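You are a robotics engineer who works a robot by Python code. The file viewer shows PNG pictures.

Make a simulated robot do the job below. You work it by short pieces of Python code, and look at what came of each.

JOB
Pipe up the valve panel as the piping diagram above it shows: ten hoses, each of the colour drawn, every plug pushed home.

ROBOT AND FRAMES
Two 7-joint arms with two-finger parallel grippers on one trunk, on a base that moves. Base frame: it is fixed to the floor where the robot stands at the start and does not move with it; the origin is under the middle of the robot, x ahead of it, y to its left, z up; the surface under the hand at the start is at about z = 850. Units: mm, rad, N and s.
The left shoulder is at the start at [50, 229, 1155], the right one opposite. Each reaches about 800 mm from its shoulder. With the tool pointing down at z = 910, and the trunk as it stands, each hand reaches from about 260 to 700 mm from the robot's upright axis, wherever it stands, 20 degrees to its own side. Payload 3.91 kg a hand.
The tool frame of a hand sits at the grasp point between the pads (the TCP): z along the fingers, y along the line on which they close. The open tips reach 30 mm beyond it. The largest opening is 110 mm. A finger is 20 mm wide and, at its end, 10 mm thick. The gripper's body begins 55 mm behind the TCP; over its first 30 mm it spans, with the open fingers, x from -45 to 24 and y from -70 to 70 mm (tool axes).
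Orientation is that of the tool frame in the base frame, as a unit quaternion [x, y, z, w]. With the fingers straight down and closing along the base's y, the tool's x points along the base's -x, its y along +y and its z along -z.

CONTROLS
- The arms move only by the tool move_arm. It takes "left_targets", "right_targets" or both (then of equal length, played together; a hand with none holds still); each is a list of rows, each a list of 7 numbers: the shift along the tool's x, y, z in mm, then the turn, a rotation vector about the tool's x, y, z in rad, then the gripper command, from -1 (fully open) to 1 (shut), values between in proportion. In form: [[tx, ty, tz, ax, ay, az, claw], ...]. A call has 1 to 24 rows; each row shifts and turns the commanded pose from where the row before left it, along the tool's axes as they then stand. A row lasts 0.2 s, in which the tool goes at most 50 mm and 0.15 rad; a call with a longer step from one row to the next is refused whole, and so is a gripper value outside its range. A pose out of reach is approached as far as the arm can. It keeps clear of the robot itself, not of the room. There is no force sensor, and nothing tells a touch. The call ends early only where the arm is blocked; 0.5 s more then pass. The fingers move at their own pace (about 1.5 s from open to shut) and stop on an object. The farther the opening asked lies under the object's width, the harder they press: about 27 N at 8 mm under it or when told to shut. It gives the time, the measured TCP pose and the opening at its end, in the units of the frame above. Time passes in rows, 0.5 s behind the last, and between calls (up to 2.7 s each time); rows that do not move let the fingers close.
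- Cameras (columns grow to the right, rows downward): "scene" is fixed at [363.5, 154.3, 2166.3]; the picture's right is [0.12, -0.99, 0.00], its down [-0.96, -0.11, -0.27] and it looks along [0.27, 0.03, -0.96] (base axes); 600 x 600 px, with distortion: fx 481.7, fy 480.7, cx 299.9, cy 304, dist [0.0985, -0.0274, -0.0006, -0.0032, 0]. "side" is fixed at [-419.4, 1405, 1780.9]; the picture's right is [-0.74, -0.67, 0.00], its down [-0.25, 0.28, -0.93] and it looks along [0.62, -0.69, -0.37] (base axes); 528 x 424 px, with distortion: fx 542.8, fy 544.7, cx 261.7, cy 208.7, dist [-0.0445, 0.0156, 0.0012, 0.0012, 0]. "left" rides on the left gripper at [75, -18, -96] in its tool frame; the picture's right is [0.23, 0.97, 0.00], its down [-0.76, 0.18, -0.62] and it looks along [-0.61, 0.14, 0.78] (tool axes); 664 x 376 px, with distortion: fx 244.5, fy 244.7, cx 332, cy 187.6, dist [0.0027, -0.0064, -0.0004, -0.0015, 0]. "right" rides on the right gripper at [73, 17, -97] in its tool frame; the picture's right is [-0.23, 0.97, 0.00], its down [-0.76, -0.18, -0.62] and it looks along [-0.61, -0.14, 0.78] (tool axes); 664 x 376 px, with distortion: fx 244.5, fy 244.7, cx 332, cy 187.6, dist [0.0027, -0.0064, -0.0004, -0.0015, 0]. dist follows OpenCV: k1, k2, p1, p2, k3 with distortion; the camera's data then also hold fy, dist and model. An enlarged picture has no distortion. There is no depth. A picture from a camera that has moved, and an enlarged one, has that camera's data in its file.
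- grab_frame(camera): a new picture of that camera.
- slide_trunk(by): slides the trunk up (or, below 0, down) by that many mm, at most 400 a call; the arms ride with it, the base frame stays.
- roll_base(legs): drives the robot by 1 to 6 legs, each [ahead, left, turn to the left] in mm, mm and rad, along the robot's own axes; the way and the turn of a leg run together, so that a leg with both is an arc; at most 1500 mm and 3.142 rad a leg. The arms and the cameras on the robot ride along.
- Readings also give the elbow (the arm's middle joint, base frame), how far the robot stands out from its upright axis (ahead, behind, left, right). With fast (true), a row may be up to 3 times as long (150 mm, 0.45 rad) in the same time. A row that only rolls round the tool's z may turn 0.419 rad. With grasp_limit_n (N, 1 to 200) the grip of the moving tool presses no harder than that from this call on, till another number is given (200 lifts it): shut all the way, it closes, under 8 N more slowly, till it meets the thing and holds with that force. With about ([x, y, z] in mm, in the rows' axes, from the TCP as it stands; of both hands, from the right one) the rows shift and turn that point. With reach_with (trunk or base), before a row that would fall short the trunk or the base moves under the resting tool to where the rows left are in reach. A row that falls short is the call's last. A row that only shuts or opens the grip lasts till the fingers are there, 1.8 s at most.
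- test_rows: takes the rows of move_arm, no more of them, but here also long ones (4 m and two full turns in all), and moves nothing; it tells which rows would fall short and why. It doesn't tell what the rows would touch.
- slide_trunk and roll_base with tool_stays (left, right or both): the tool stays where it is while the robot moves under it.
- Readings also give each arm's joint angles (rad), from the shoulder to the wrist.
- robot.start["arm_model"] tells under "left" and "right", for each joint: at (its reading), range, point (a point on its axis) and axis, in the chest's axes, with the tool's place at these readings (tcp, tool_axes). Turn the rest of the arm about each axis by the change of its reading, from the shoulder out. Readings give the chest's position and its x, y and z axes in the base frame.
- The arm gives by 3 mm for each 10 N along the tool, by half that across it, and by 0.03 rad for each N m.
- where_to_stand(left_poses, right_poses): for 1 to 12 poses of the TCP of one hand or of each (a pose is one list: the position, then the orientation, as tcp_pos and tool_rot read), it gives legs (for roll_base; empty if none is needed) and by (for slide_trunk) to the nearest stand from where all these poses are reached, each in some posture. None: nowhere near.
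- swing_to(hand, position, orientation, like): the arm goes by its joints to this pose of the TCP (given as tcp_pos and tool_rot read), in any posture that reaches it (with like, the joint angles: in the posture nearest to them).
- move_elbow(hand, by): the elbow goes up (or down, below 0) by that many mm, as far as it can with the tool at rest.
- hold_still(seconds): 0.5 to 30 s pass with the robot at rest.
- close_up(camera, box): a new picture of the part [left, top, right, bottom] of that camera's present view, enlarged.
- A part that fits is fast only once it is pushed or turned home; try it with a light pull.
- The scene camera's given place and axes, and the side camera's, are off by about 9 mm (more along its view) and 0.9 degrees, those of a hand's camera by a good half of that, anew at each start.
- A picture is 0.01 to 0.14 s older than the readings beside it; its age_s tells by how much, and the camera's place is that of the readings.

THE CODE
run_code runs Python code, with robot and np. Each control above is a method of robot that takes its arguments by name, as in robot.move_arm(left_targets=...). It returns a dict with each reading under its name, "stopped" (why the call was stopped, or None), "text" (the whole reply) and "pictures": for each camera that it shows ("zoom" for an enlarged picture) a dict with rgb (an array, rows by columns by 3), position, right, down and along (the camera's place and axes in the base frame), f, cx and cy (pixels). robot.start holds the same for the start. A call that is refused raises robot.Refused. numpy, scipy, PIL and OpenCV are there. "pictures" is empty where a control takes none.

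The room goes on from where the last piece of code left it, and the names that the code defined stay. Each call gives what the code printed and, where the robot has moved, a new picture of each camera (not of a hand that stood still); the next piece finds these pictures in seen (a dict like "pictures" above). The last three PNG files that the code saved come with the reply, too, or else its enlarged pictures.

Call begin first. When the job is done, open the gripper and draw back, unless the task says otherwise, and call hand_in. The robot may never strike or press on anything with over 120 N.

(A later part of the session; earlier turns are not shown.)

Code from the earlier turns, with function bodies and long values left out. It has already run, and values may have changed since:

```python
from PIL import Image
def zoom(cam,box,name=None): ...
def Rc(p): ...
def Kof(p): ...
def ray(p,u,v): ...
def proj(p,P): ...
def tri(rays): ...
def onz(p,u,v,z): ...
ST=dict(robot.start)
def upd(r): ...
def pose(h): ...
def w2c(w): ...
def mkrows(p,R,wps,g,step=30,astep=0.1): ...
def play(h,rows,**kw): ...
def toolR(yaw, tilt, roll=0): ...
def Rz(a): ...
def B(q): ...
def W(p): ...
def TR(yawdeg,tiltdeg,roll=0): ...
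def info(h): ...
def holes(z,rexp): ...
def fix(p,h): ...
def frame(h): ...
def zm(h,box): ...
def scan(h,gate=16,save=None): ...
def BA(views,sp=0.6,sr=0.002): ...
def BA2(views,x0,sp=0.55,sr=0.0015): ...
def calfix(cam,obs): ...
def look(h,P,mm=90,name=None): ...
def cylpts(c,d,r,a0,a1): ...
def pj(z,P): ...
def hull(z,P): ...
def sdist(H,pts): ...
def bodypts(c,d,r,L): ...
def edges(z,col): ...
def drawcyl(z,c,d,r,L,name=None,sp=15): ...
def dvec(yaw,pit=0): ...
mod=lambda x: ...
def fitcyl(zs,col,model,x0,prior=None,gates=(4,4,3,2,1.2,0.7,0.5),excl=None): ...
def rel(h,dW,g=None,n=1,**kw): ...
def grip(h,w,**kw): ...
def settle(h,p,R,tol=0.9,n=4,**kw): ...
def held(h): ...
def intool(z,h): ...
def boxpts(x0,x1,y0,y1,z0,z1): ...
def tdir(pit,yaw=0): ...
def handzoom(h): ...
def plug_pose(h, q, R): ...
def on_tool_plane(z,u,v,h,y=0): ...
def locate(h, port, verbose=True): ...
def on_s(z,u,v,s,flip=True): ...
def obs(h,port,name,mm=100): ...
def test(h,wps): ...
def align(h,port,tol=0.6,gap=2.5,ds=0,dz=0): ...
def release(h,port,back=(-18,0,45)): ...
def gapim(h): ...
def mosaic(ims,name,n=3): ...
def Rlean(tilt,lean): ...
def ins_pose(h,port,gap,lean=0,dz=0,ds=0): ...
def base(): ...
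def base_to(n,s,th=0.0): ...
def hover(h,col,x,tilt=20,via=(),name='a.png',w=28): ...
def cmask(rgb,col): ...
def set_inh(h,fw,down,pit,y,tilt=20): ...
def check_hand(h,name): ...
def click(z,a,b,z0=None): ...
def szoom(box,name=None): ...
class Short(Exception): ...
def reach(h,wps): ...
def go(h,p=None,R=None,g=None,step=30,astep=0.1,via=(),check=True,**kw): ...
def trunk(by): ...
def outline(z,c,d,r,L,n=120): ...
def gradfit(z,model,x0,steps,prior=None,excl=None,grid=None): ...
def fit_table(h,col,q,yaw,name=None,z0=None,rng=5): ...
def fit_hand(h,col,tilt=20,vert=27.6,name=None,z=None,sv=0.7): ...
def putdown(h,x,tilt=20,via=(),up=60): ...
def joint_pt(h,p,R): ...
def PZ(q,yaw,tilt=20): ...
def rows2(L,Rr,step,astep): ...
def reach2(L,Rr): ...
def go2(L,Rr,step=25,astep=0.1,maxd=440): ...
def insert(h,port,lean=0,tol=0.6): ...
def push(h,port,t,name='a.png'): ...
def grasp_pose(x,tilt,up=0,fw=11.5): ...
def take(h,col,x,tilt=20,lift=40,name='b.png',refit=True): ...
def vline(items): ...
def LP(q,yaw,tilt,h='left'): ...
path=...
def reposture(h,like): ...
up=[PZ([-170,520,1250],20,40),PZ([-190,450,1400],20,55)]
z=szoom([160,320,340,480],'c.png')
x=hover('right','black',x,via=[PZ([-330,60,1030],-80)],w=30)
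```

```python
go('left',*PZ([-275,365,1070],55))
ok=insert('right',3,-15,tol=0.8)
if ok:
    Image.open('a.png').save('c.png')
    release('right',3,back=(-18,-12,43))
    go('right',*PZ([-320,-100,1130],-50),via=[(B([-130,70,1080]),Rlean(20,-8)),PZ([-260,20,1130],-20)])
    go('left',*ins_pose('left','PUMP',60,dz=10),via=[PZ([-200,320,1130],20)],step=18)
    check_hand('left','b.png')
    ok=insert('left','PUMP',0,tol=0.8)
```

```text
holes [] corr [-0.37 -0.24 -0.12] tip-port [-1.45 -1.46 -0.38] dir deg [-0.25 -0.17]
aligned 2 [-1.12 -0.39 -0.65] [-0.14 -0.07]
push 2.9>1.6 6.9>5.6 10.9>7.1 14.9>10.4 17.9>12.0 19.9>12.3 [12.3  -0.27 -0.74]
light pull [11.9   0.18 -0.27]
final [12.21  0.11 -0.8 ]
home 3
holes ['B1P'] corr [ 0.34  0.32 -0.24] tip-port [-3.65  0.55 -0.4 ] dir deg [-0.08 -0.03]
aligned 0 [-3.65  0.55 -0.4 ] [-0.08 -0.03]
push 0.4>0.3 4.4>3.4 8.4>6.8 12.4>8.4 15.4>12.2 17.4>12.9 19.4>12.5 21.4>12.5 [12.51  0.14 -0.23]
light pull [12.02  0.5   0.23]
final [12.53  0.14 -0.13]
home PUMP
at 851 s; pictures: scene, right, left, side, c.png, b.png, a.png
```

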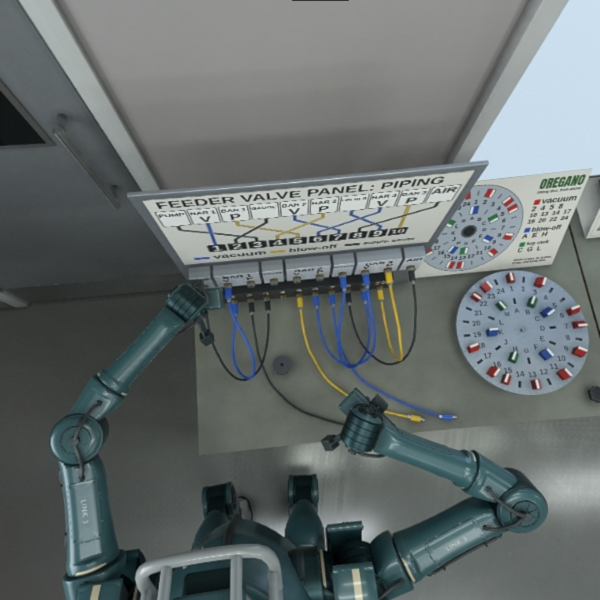

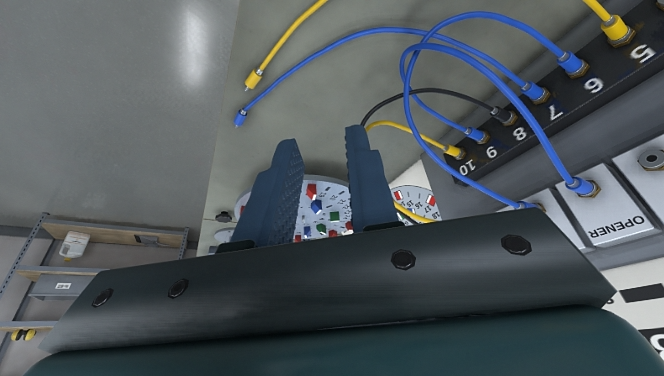

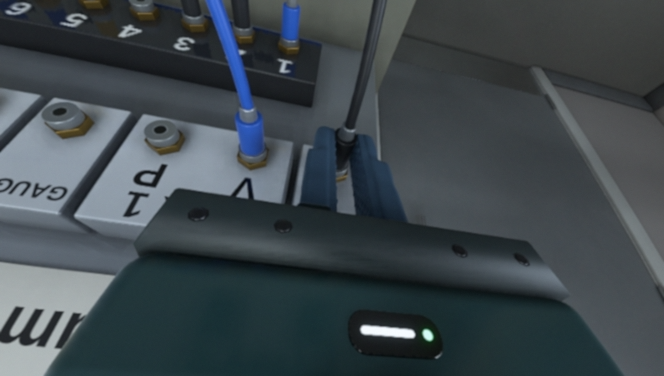

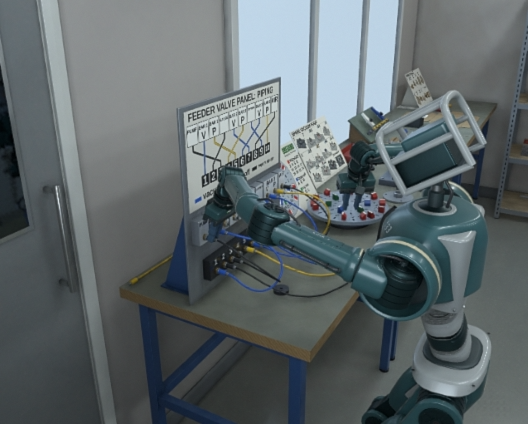

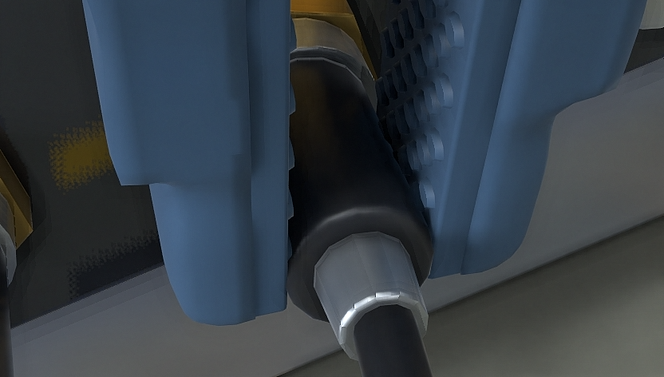

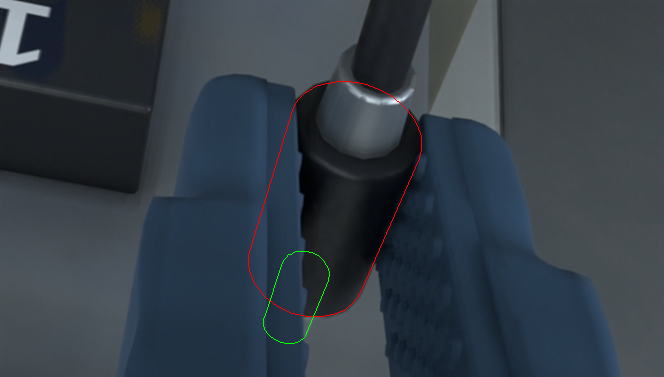

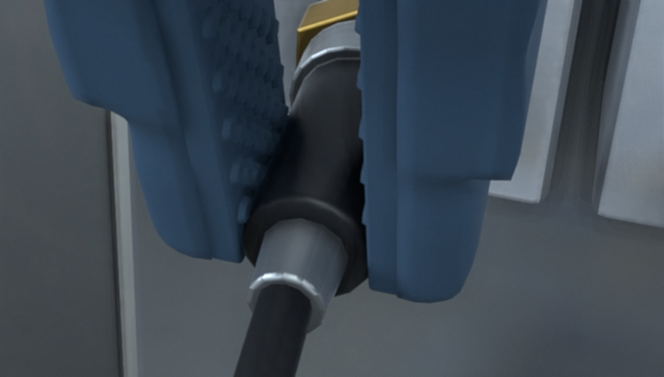

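```python
release('left','PUMP')
go('left',*PZ([-300,470,1130],40,15),via=[PZ([-120,330,1180],10)])
go('right',*PZ([-330,-30,1150],-30))
base_to(-720,820)
base_to(-720,820,-np.pi/2)
base_to(-335,820,-np.pi/2)
go('left',*PZ([190,450,1040],67,5),via=[PZ([150,450,1070],0,10)],astep=0.13); info('left')
base_to(-325,720,-np.pi/2)
go('left',*PZ([240,360,1020],67,10)); info('left'); print(ST['stands out'],base())
```

```text
base [-726.32  814.52    0.01]
base [-716.86  810.98   -1.54]
base [-327.26  818.14   -1.56]
left W [ 189.75  450.69 1041.1 ] j [ 2.    1.5  -1.88  1.67 -1.55  1.77 -0.24] w 26.8 elb [ 208.84  732.9  1196.2 ]
base [-323.18  718.36   -1.57]
left W [ 239.32  360.12 1018.7 ] j [ 1.94  1.51 -1.9   1.53 -1.62  1.78 -0.39] w 26.8 elb [ 210.61  631.07 1190.6 ]
[472.0, 295.0, 623.0, 545.0] [-323.2   717.85   -1.57]
at 878 s; pictures: scene, right, left, side
```

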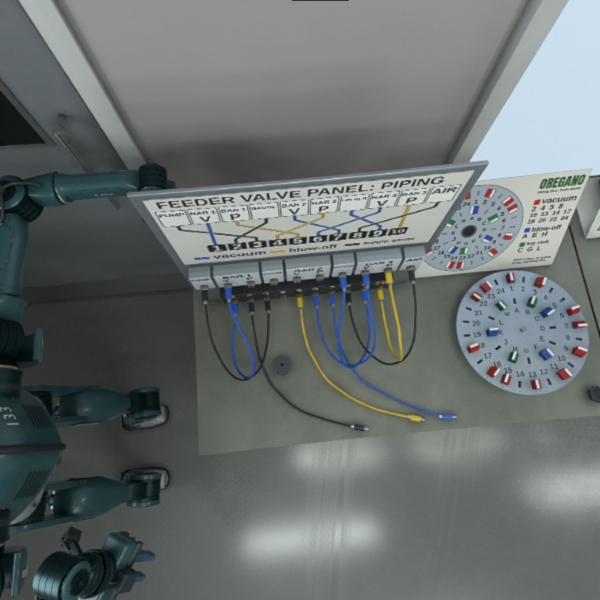

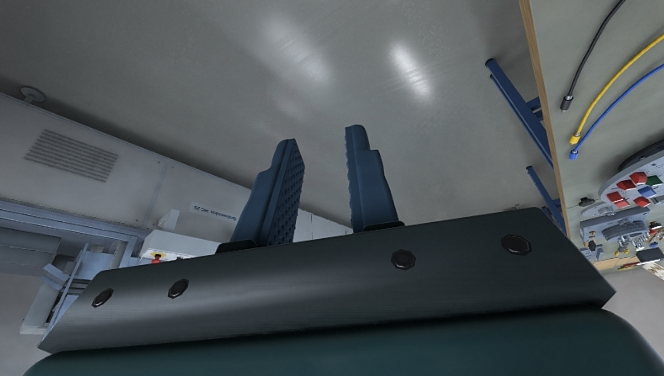

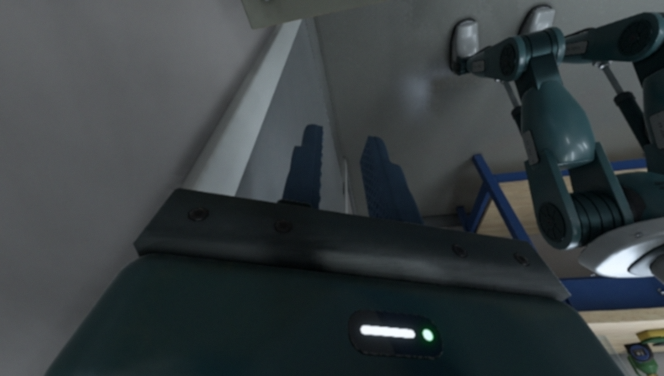

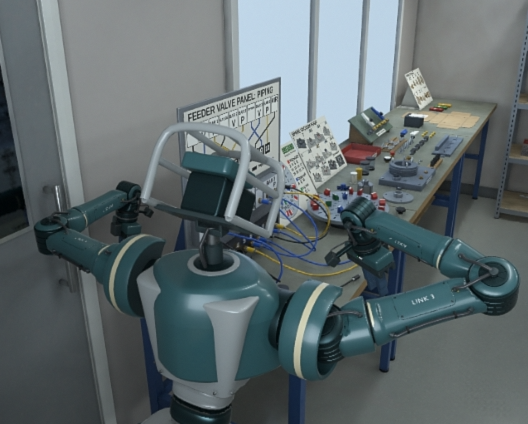

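```python
base_to(-322,638,-np.pi/2); grip('left',32)
x=np.array([294.5,278.5,89.])
p,R=grasp_pose([x[0]-12,x[1],67],20,up=35); go('left',p,R,step=10); info('left'); print(ST['stands out'],base())
x=fit_table('left','yellow',x[:2],x[2],'a.png')
```

```text
base [-328.71  638.45   -1.57]
left W [278.17 269.7  919.6 ] j [ 1.68  1.32 -2.01  1.23 -1.6   1.57 -0.49] w 31.7 elb [ 197.39  492.32 1183.7 ]
[499.0, 295.0, 656.0, 545.0] [-328.72  637.94   -1.57]
plug [295.15 280.4   90.17] scale 1.010 score 0.76
at 883 s; pictures: scene, right, left, side, a.png
```

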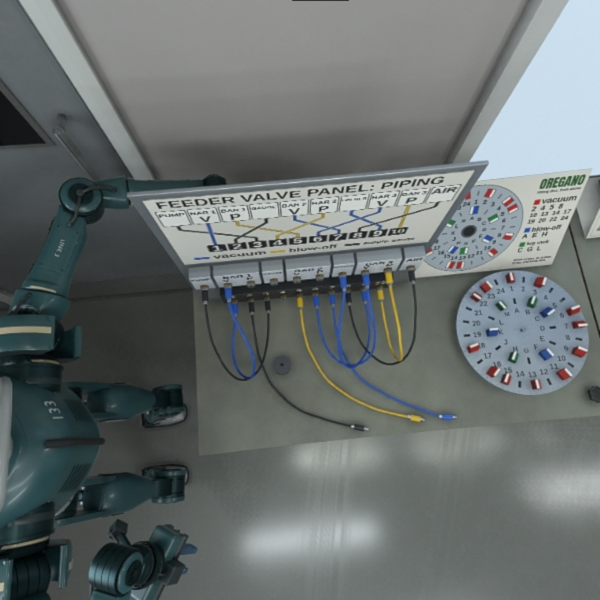

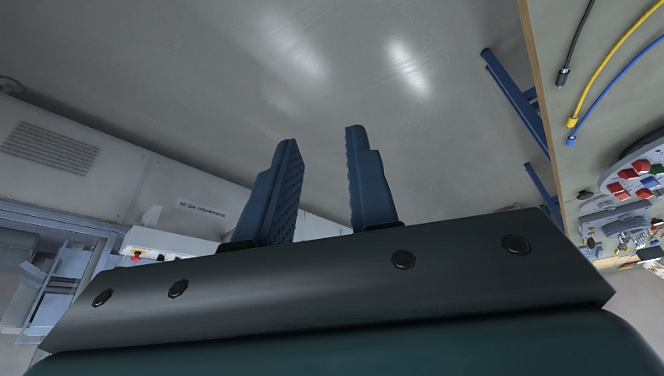

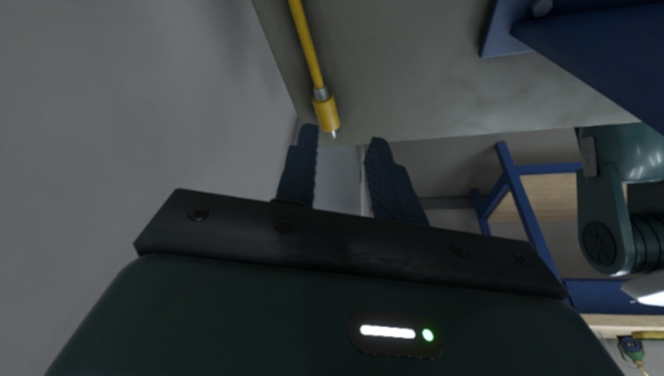

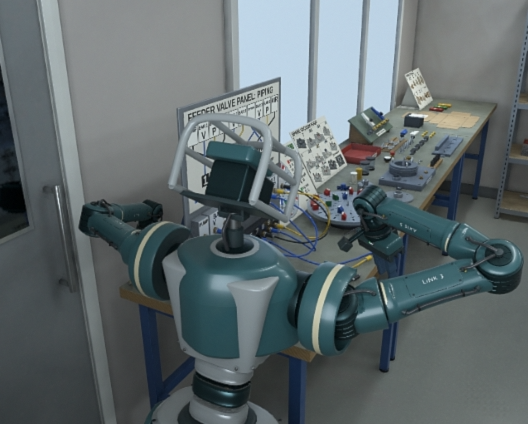

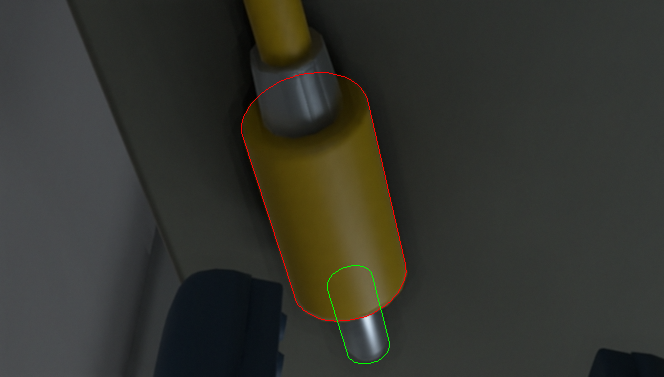

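```python
p,R=grasp_pose([x[0],x[1],74],20,up=30); go('left',p,R,step=8); print(base()[0]+ST['stands out'][2])
take('left','yellow',[x[0],x[1]-0.5,74],lift=25,name='a.png',refit=False)
go('left',*PZ([240,330,970],80,12),step=10); info('left')
base_to(-325,770,-np.pi/2)
go('left',*PZ([225,365,1300],-25,38),via=[PZ([220,400,1130],35,18)],step=15); info('left')
go('left',*PZ([230,345,1430],-50,55),step=10); info('left'); print(ST['stands out'])
upd(robot.hold_still(seconds=1.5))
zoom('side',[60,100,260,340],'b.png');
```

```text
341.2761056660911
err [-0.64  1.93 -0.01] width 13.0 vert 26.7
in hand fw,down,pitch,y [ 8.93 26.6  18.83  0.04] score 0.72
left W [239.2 328.8 970.1] j [ 1.77  1.64 -1.84  1.65 -1.62  1.71 -0.17] w 13.0 elb [ 213.99  589.23 1179.6 ]
base [-325.06  771.96   -1.57]
left W [ 226.51  365.14 1302.  ] j [ 2.71  1.22 -2.12  1.58 -1.91  1.94 -1.97] w 13.0 elb [ 194.04  660.59 1291.9 ]
left W [ 230.47  345.71 1428.  ] j [ 2.73  1.15 -1.87  1.42 -1.99  1.72 -2.49] w 13.0 elb [ 185.43  656.87 1314.2 ]
[459.0, 295.0, 583.0, 545.0]
at 902 s; pictures: scene, right, left, side, a.png, b.png
```

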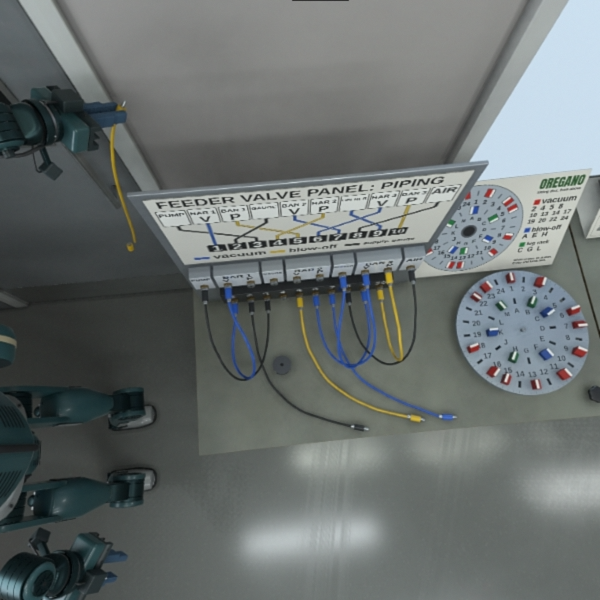

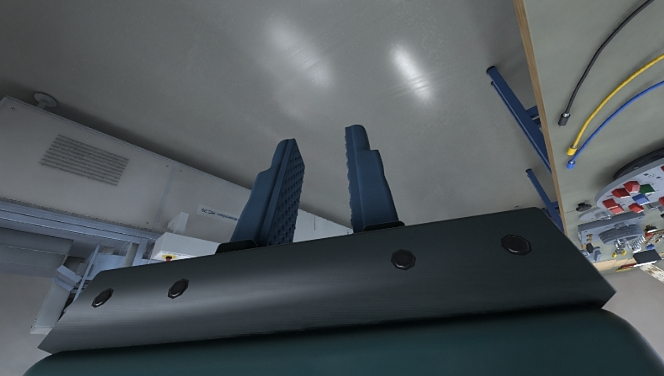

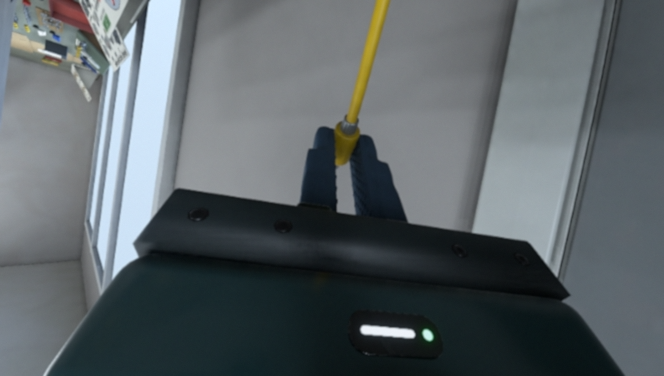

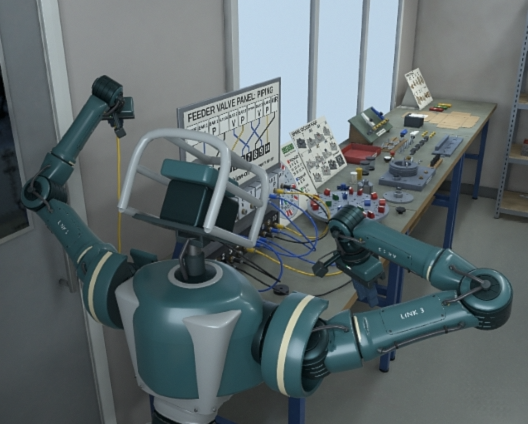

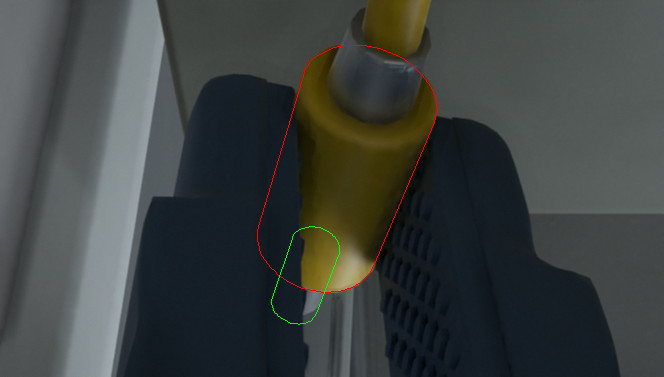

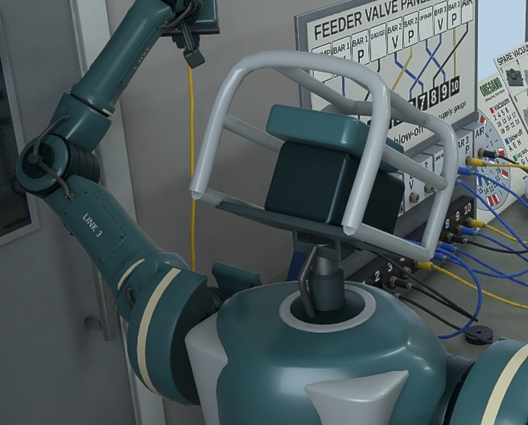

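```python
base_to(-330,880,-np.pi/2)
base_to(-700,880,-np.pi/2)
b=base(); go('left',*PZ([b[0]+280,b[1]-480,1420],-70,55),step=18); info('left')
base_to(-700,880,0)
base_to(-680,210,0)
go('right',*PZ([-330,-180,1120],-60))
print(reach('left',path))
go('left',*path[1],via=path[:1],step=14); info('left')
upd(robot.hold_still(seconds=5))
zoom('side',[200,220,400,380],'a.png')
z=szoom([160,320,340,480],'b.png')
```

```text
base [-328.27  874.72   -1.57]
base [-697.38  884.09   -1.57]
left W [-416.93  406.9  1420.6 ] j [ 2.59  0.81 -1.75  1.65 -1.71  1.66 -2.09] w 13.0 elb [-261.88  706.12 1380.3 ]
base [-697.09  882.18   -0.02]
base [-675.32  192.4    -0.01]
every row is in reach
left W [-268.01  154.02 1380.5 ] j [ 2.62 -0.16 -1.74  1.22 -1.44  1.94 -1.42] w 13.0 elb [-472.32  348.76 1444.5 ]
at 938 s; pictures: scene, right, left, side, a.png, b.png
```

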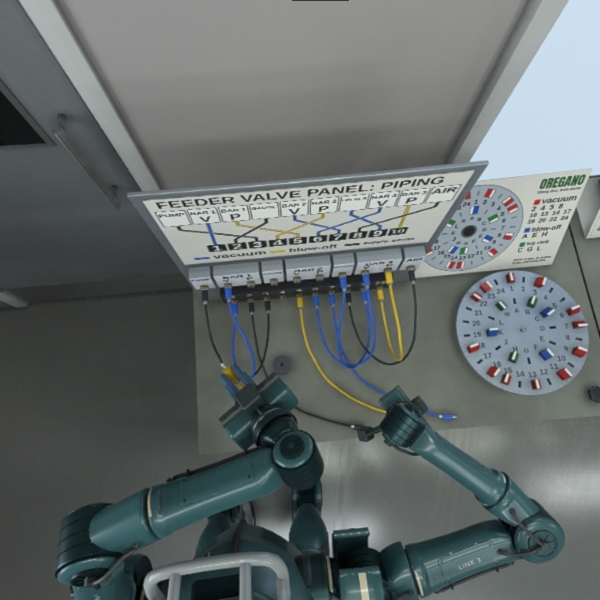

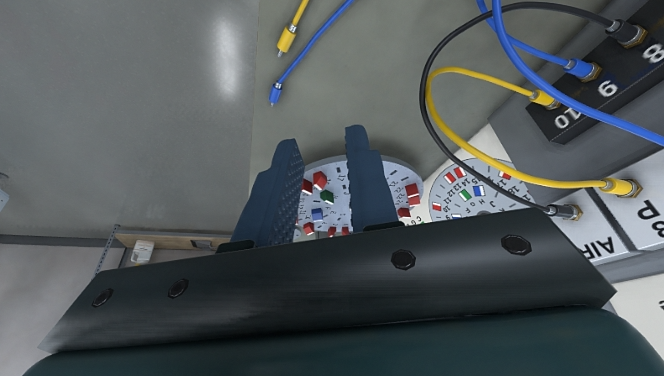

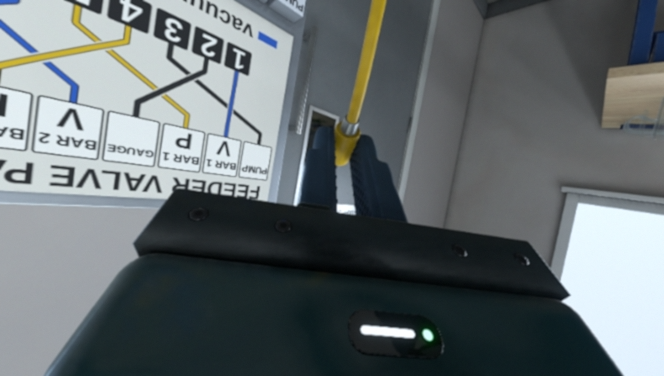

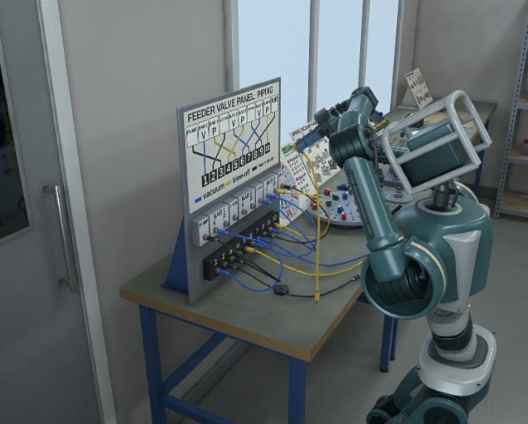

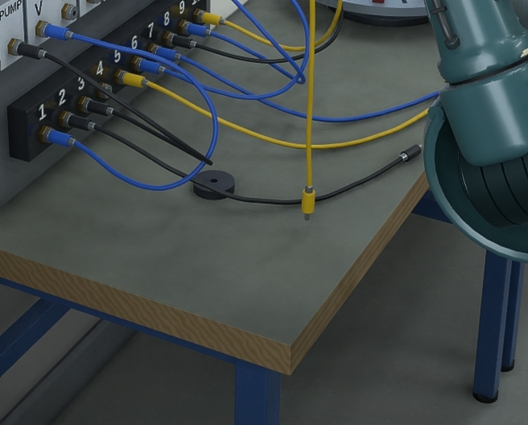

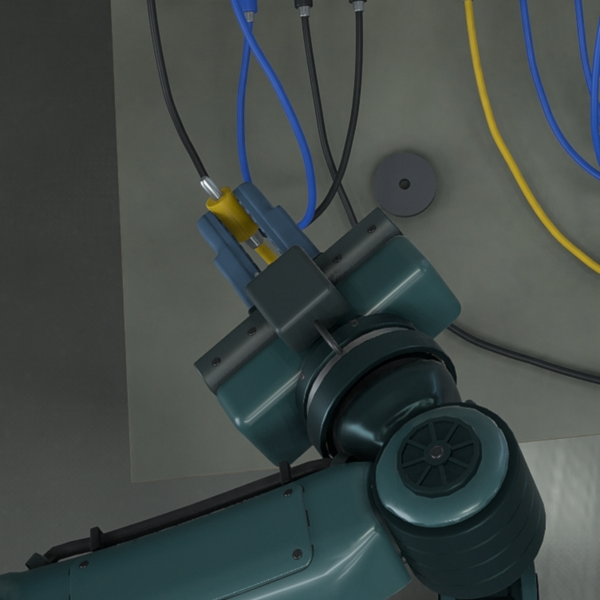

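```python
go('left',*path[2],step=6)
go('left',*path[3],step=10)
go('left',*path[5],via=[path[4]],step=14)
z=szoom([160,320,340,480],'c.png'); info('left')
```

```text
left W [-311.83  607.12 1028.8 ] j [ 2.25  1.39 -2.23  2.13 -1.76  1.72 -0.96] w 13.0 elb [-558.7   720.79 1217.9 ]
at 950 s; pictures: scene, left, side, c.png
```

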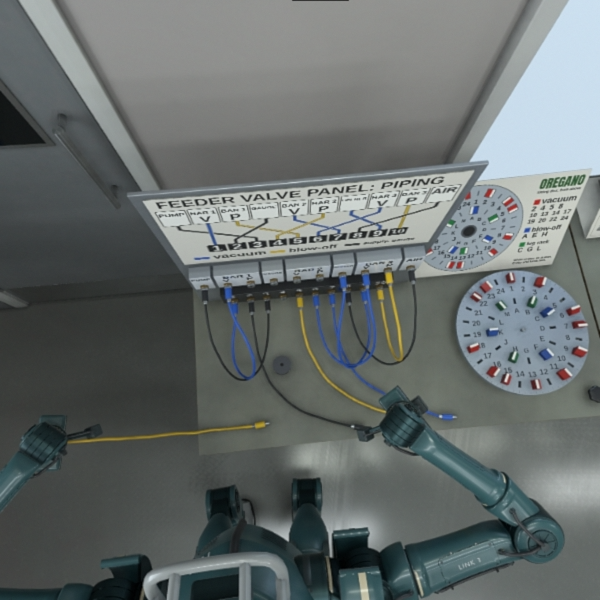

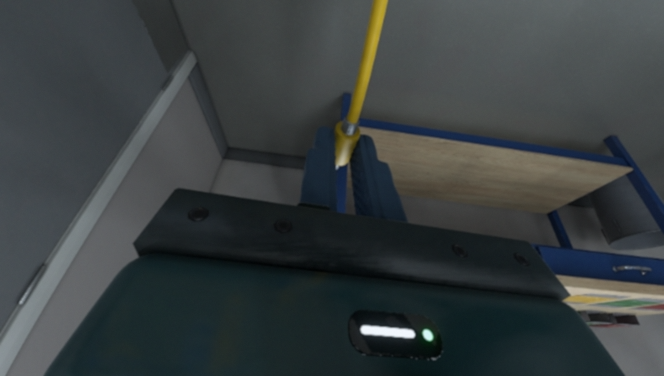

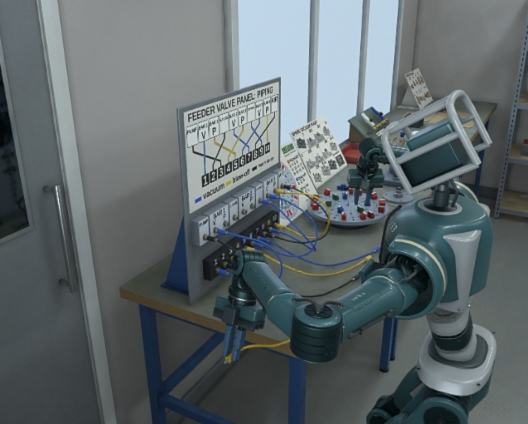

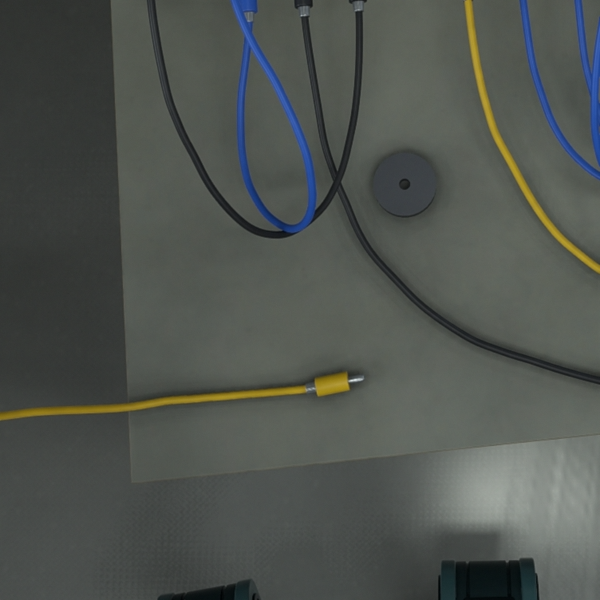

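```python
x=click(z,(315,387),(348,382))
x=hover('right','yellow',x,via=[PZ([-330,60,1030],-80)],w=30)
take('right','yellow',x,lift=30,name='c.png')
go2([PZ([-310,540,1020],88),PZ([-310,430,1010],90)],[PZ([-310,130,1010],-85),PZ([-310,0,1020],-88)])
base_to(-665,40); info('left'); info('right')
putdown('left',[-320,275,90],up=8)
x=fit_table('left','yellow',[-320,275],90,'a.png')
take('left','yellow',x,lift=40,name='b.png')
```

```text
click [-318.78  160.32  -87.35]
plug [-318.57  161.16  -84.91] scale 0.994 score 0.8
plug [-318.91  160.6   -84.95] scale 0.998 score 0.8
err [-0.71 -0.31  0.19] width 12.9 vert 27.5
in hand fw,down,pitch,y [11.29 27.62 19.4  -0.12] score 0.71
base [-666.26   45.61   -0.  ]
left W [-302.73  285.43 1012.3 ] j [ 2.02  0.83 -2.07  2.18 -1.51  1.61 -0.3 ] w 13.0 elb [-410.85  490.68 1272.5 ]
right W [-298.47 -143.79 1018.2 ] j [ 1.84  0.68 -1.83  2.12 -1.5   1.73 -0.22] w 12.9 elb [-369.85 -365.57 1249.5 ]
plug [-321.99  277.1    97.35] scale 0.974 score 0.35
plug [-321.37  277.95  106.67] scale 0.976 score 0.35
err [-0.22  0.8  -1.01] width 6.7 vert 25.6
in hand fw,down,pitch,y [20.24 25.45 19.98  0.24] score 0.31
at 971 s; pictures: scene, right, left, side, c.png, a.png, b.png
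```

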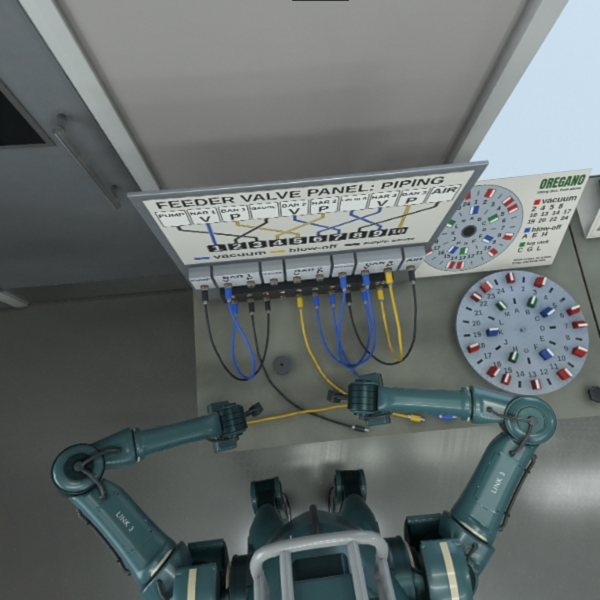

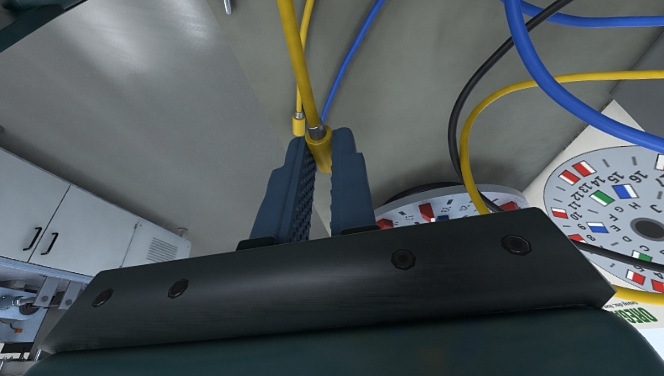

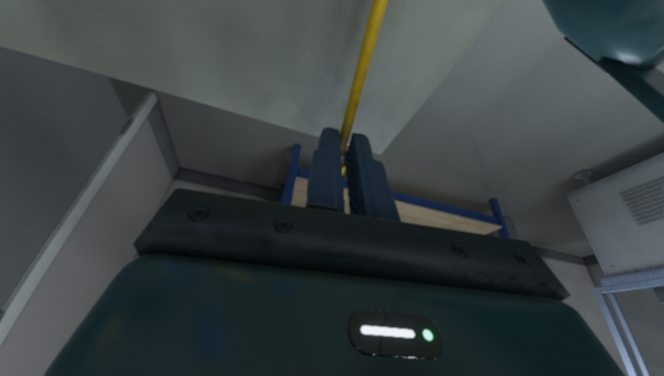

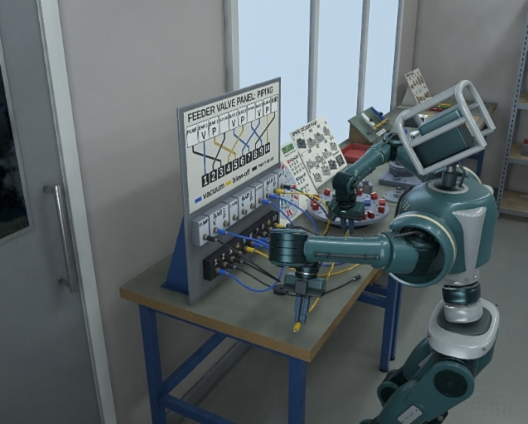

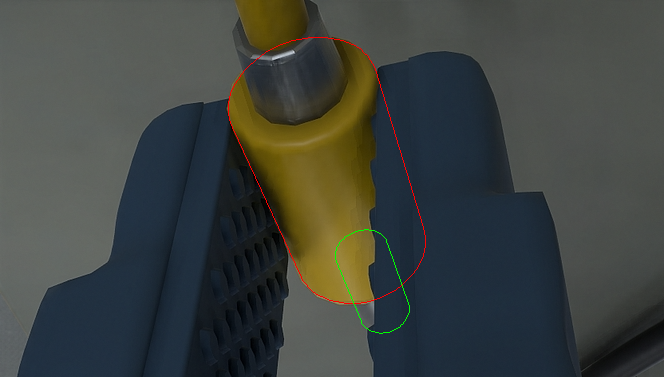

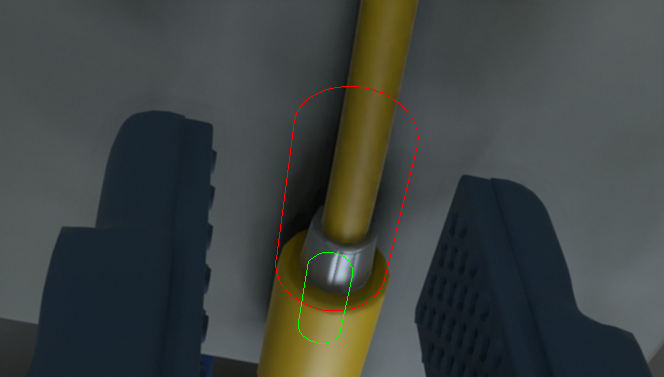

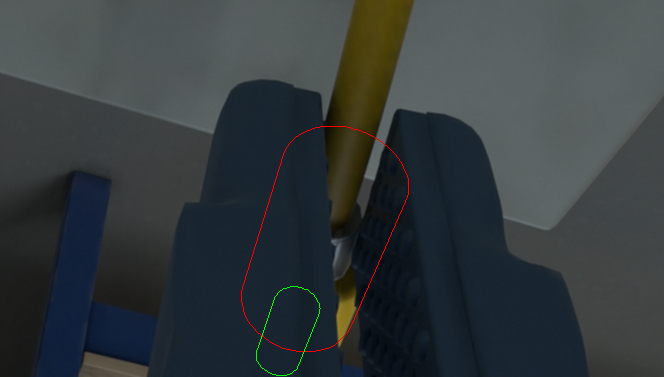

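```python
pl_,Rl_=pose('left'); q=W(pl_)
go2([(B([q[0]+5,q[1]-35,q[2]-20]),TR(92,20)),(B([q[0]+5,q[1]-35,883.5]),TR(92,20))],[PZ([-305,-190,985],-88),PZ([-305,-195,970],-88)],step=8,maxd=None)
grip('left',34); rel('left',[0,10,30],n=3)
z=look('left',B([-320,268,857]),mm=140,name='a.png'); info('left')
```

```text
left W [-315.09  242.9   914.5 ] j [ 1.76  0.63 -2.12  2.13 -1.7   1.47 -0.05] w 33.7 elb [-356.2   440.79 1223.  ]
at 975 s; pictures: scene, right, left, side, a.png
```

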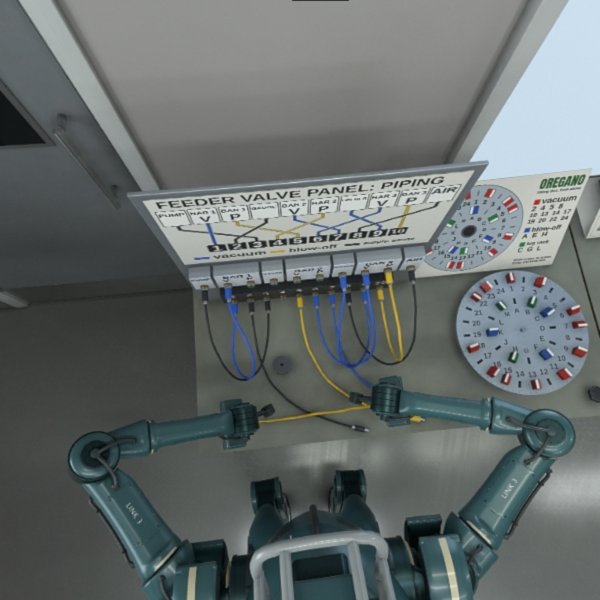

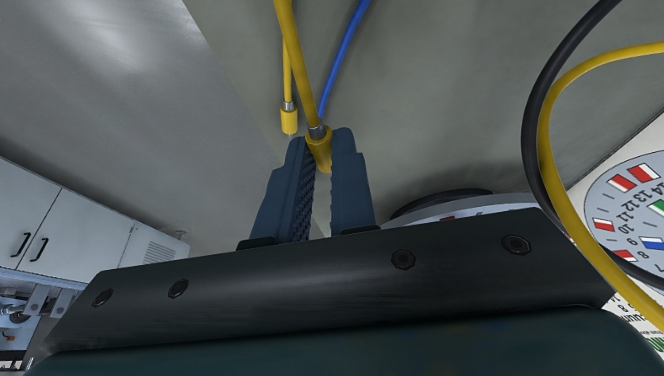

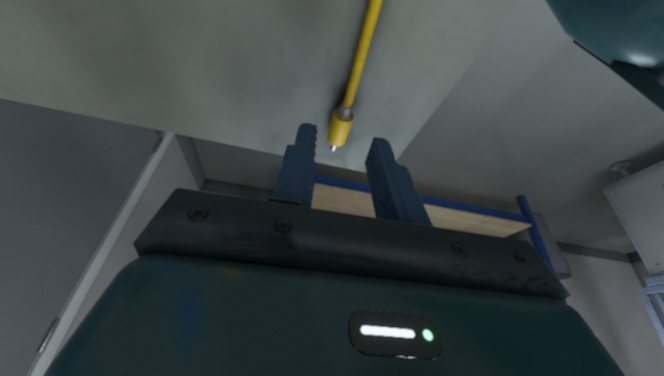

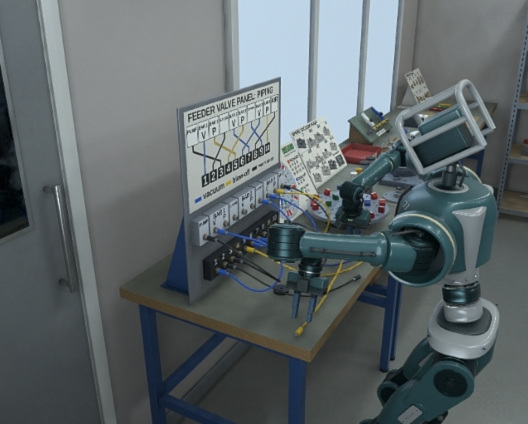

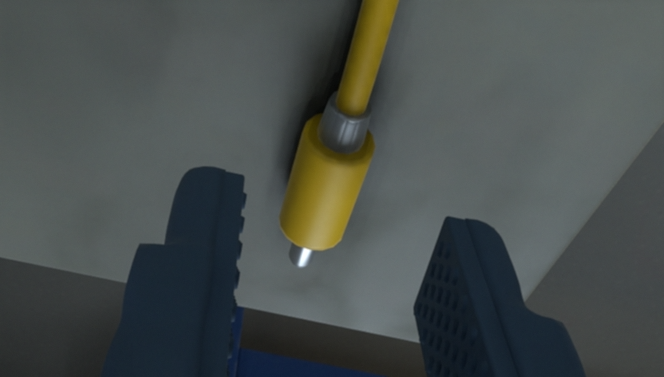

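```python
x=click(z,(339,140),(311,225))
x=fit_table('left','yellow',x[:2],x[2],'a.png')
grip('left',28)
take('left','yellow',x,lift=40,name='c.png')
assert 11.5<ST['left_width']<14
go2([PZ([-310,230,1040],70),PZ([-240,120,1100],25),PZ([-150,66,1030],5),ins_pose('left',4,60,0,dz=15)],
    [PZ([-305,-190,1030],-85),PZ([-310,-220,1080],-75),PZ([-310,-220,1080],-70),PZ([-300,-200,1080],-65)],step=20)
check_hand('left','b.png'); print(reach('left',[ins_pose('left',4,-22,0)])); info('left')
```

```text
click [-318.18  267.74   91.83]
plug [-318.11  267.44   92.44] scale 1.001 score 0.77
plug [-316.42  267.11   92.38] scale 1.003 score 0.76
err [-0.34  0.73 -0.21] width 12.8 vert 26.5
in hand fw,down,pitch,y [10.27 26.11 18.88  0.05] score 0.77
every row is in reach
left W [-95.93  63.28 975.  ] j [ 1.7   0.19 -1.87  1.33 -1.7   1.2  -1.95] w 12.8 elb [-309.2   315.25 1222.5 ]
at 986 s; pictures: scene, right, left, side, a.png, c.png, b.png
```

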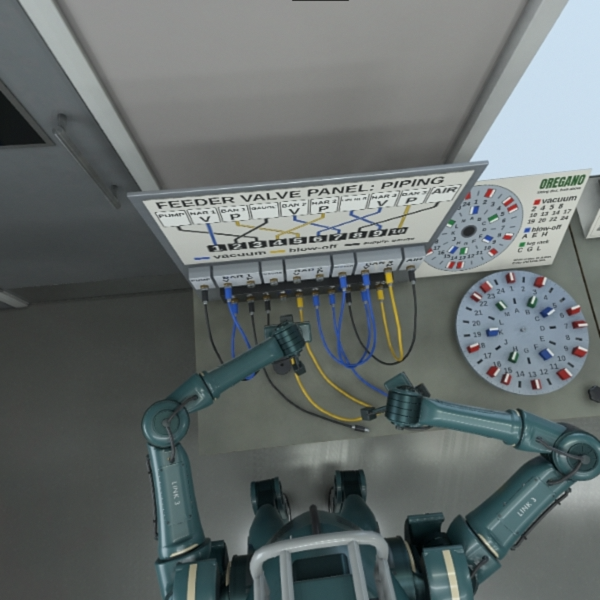

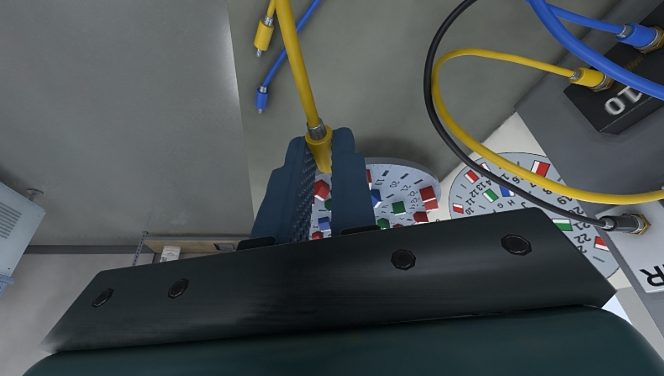

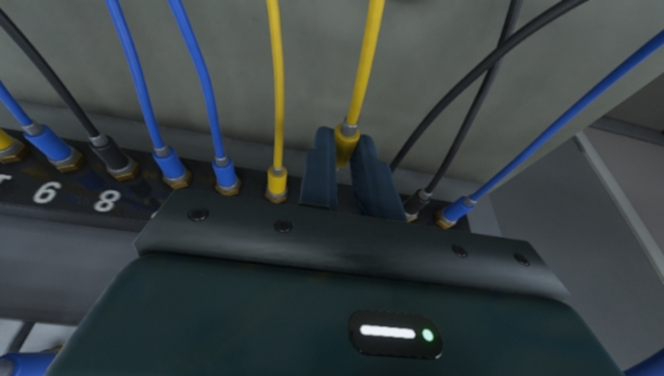

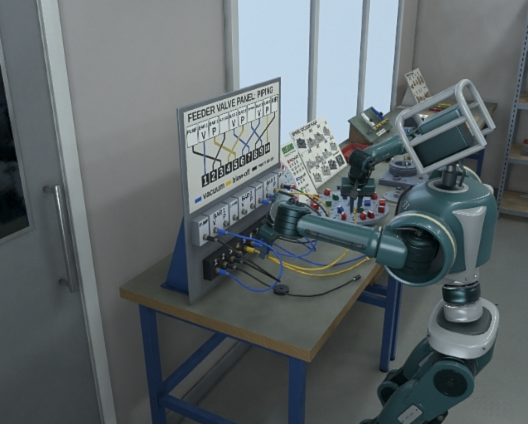

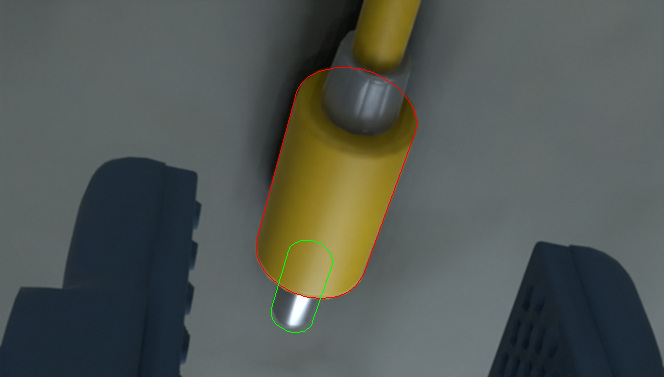

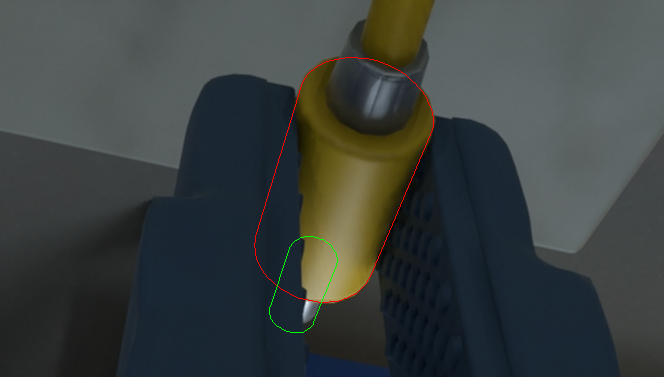

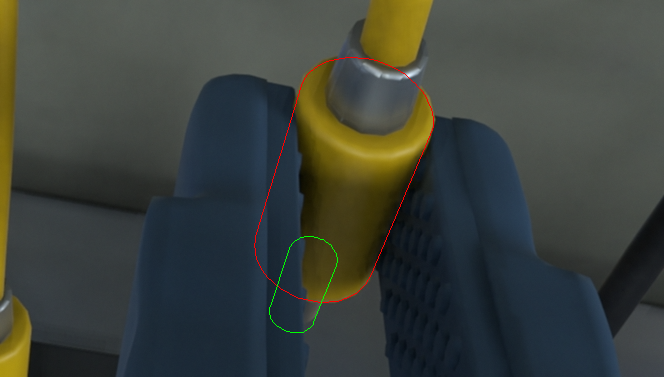

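```python
ok=insert('left',4,0,tol=0.9)
```

```text
holes [] corr [ 0.03  0.12 -0.25] tip-port [-3.46  0.47  2.43] dir deg [ 0.06 -0.23]
aligned 2 [-2.86 -0.44 -0.49] [ 0.09 -0.26]
push 1.1>0.2 5.1>4.1 9.1>6.4 13.1>8.3 16.1>12.5 18.1>12.5 20.1>12.9 22.1>13.2 [13.17  0.83 -0.24]
light pull [13.06  1.08 -0.73]
final [13.09  0.65 -0.68]
home 4
at 1000 s; pictures: scene, left, side, a.png
```

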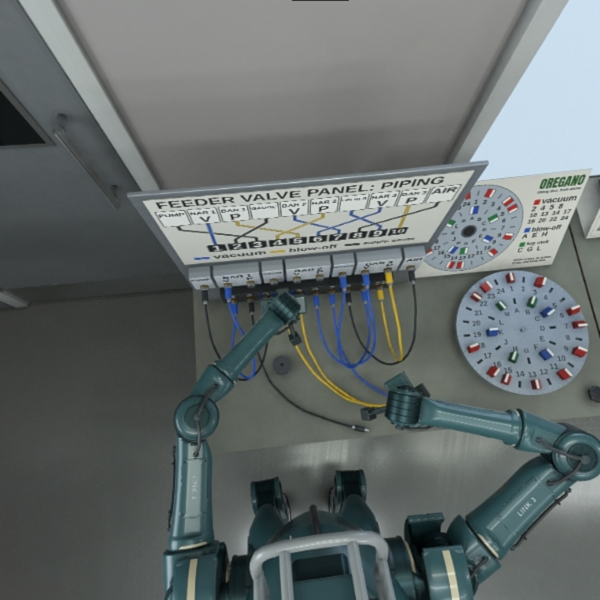

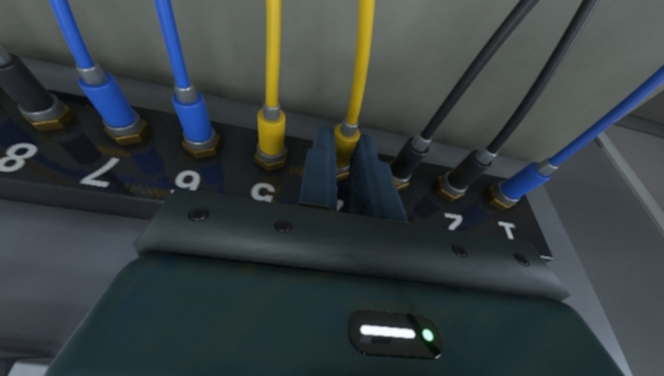

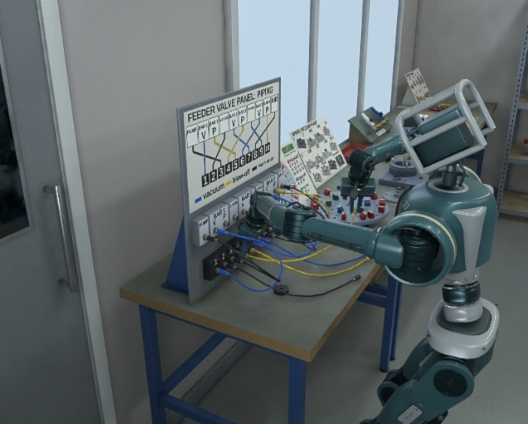

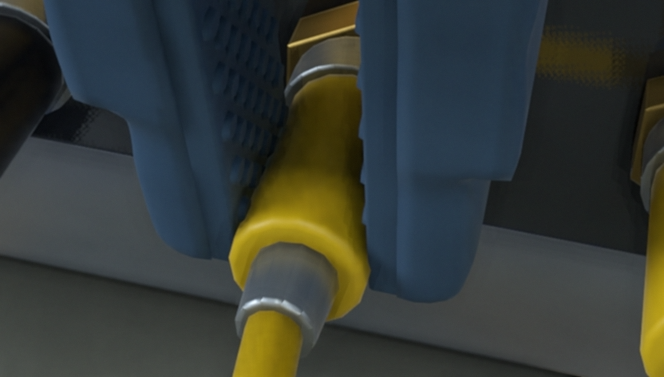

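```python
release('left',4)
go('left',*PZ([-270,400,1170],30),via=[PZ([-130,66,1160],0)])
go('right',*ins_pose('right','B2P',60,dz=12),via=[PZ([-220,-70,1140],-20)],step=18)
check_hand('right','b.png')
ok=insert('right','B2P')
if ok:
    release('right','B2P')
    go('right',*PZ([-290,-440,1130],-60),via=[PZ([-130,-90,1200],0)])
    z=szoom([200,270,480,460],'c.png')
```

```text
holes ['GAUGE', 'B2V'] corr [ 0.19 -0.95  0.62] tip-port [-2.58 -0.47  0.01] dir deg [0.18 0.  ]
aligned 0 [-2.58 -0.47  0.01] [0.18 0.  ]
push 1.4>0.3 5.4>3.3 9.4>6.2 13.4>10.3 16.4>12.2 18.4>12.0 20.4>12.1 [12.12  0.38  0.38]
light pull [12.17  0.39  0.56]
final [12.21  0.36  0.36]
home B2P
at 1028 s; pictures: scene, right, left, side, b.png, a.png, c.png
```

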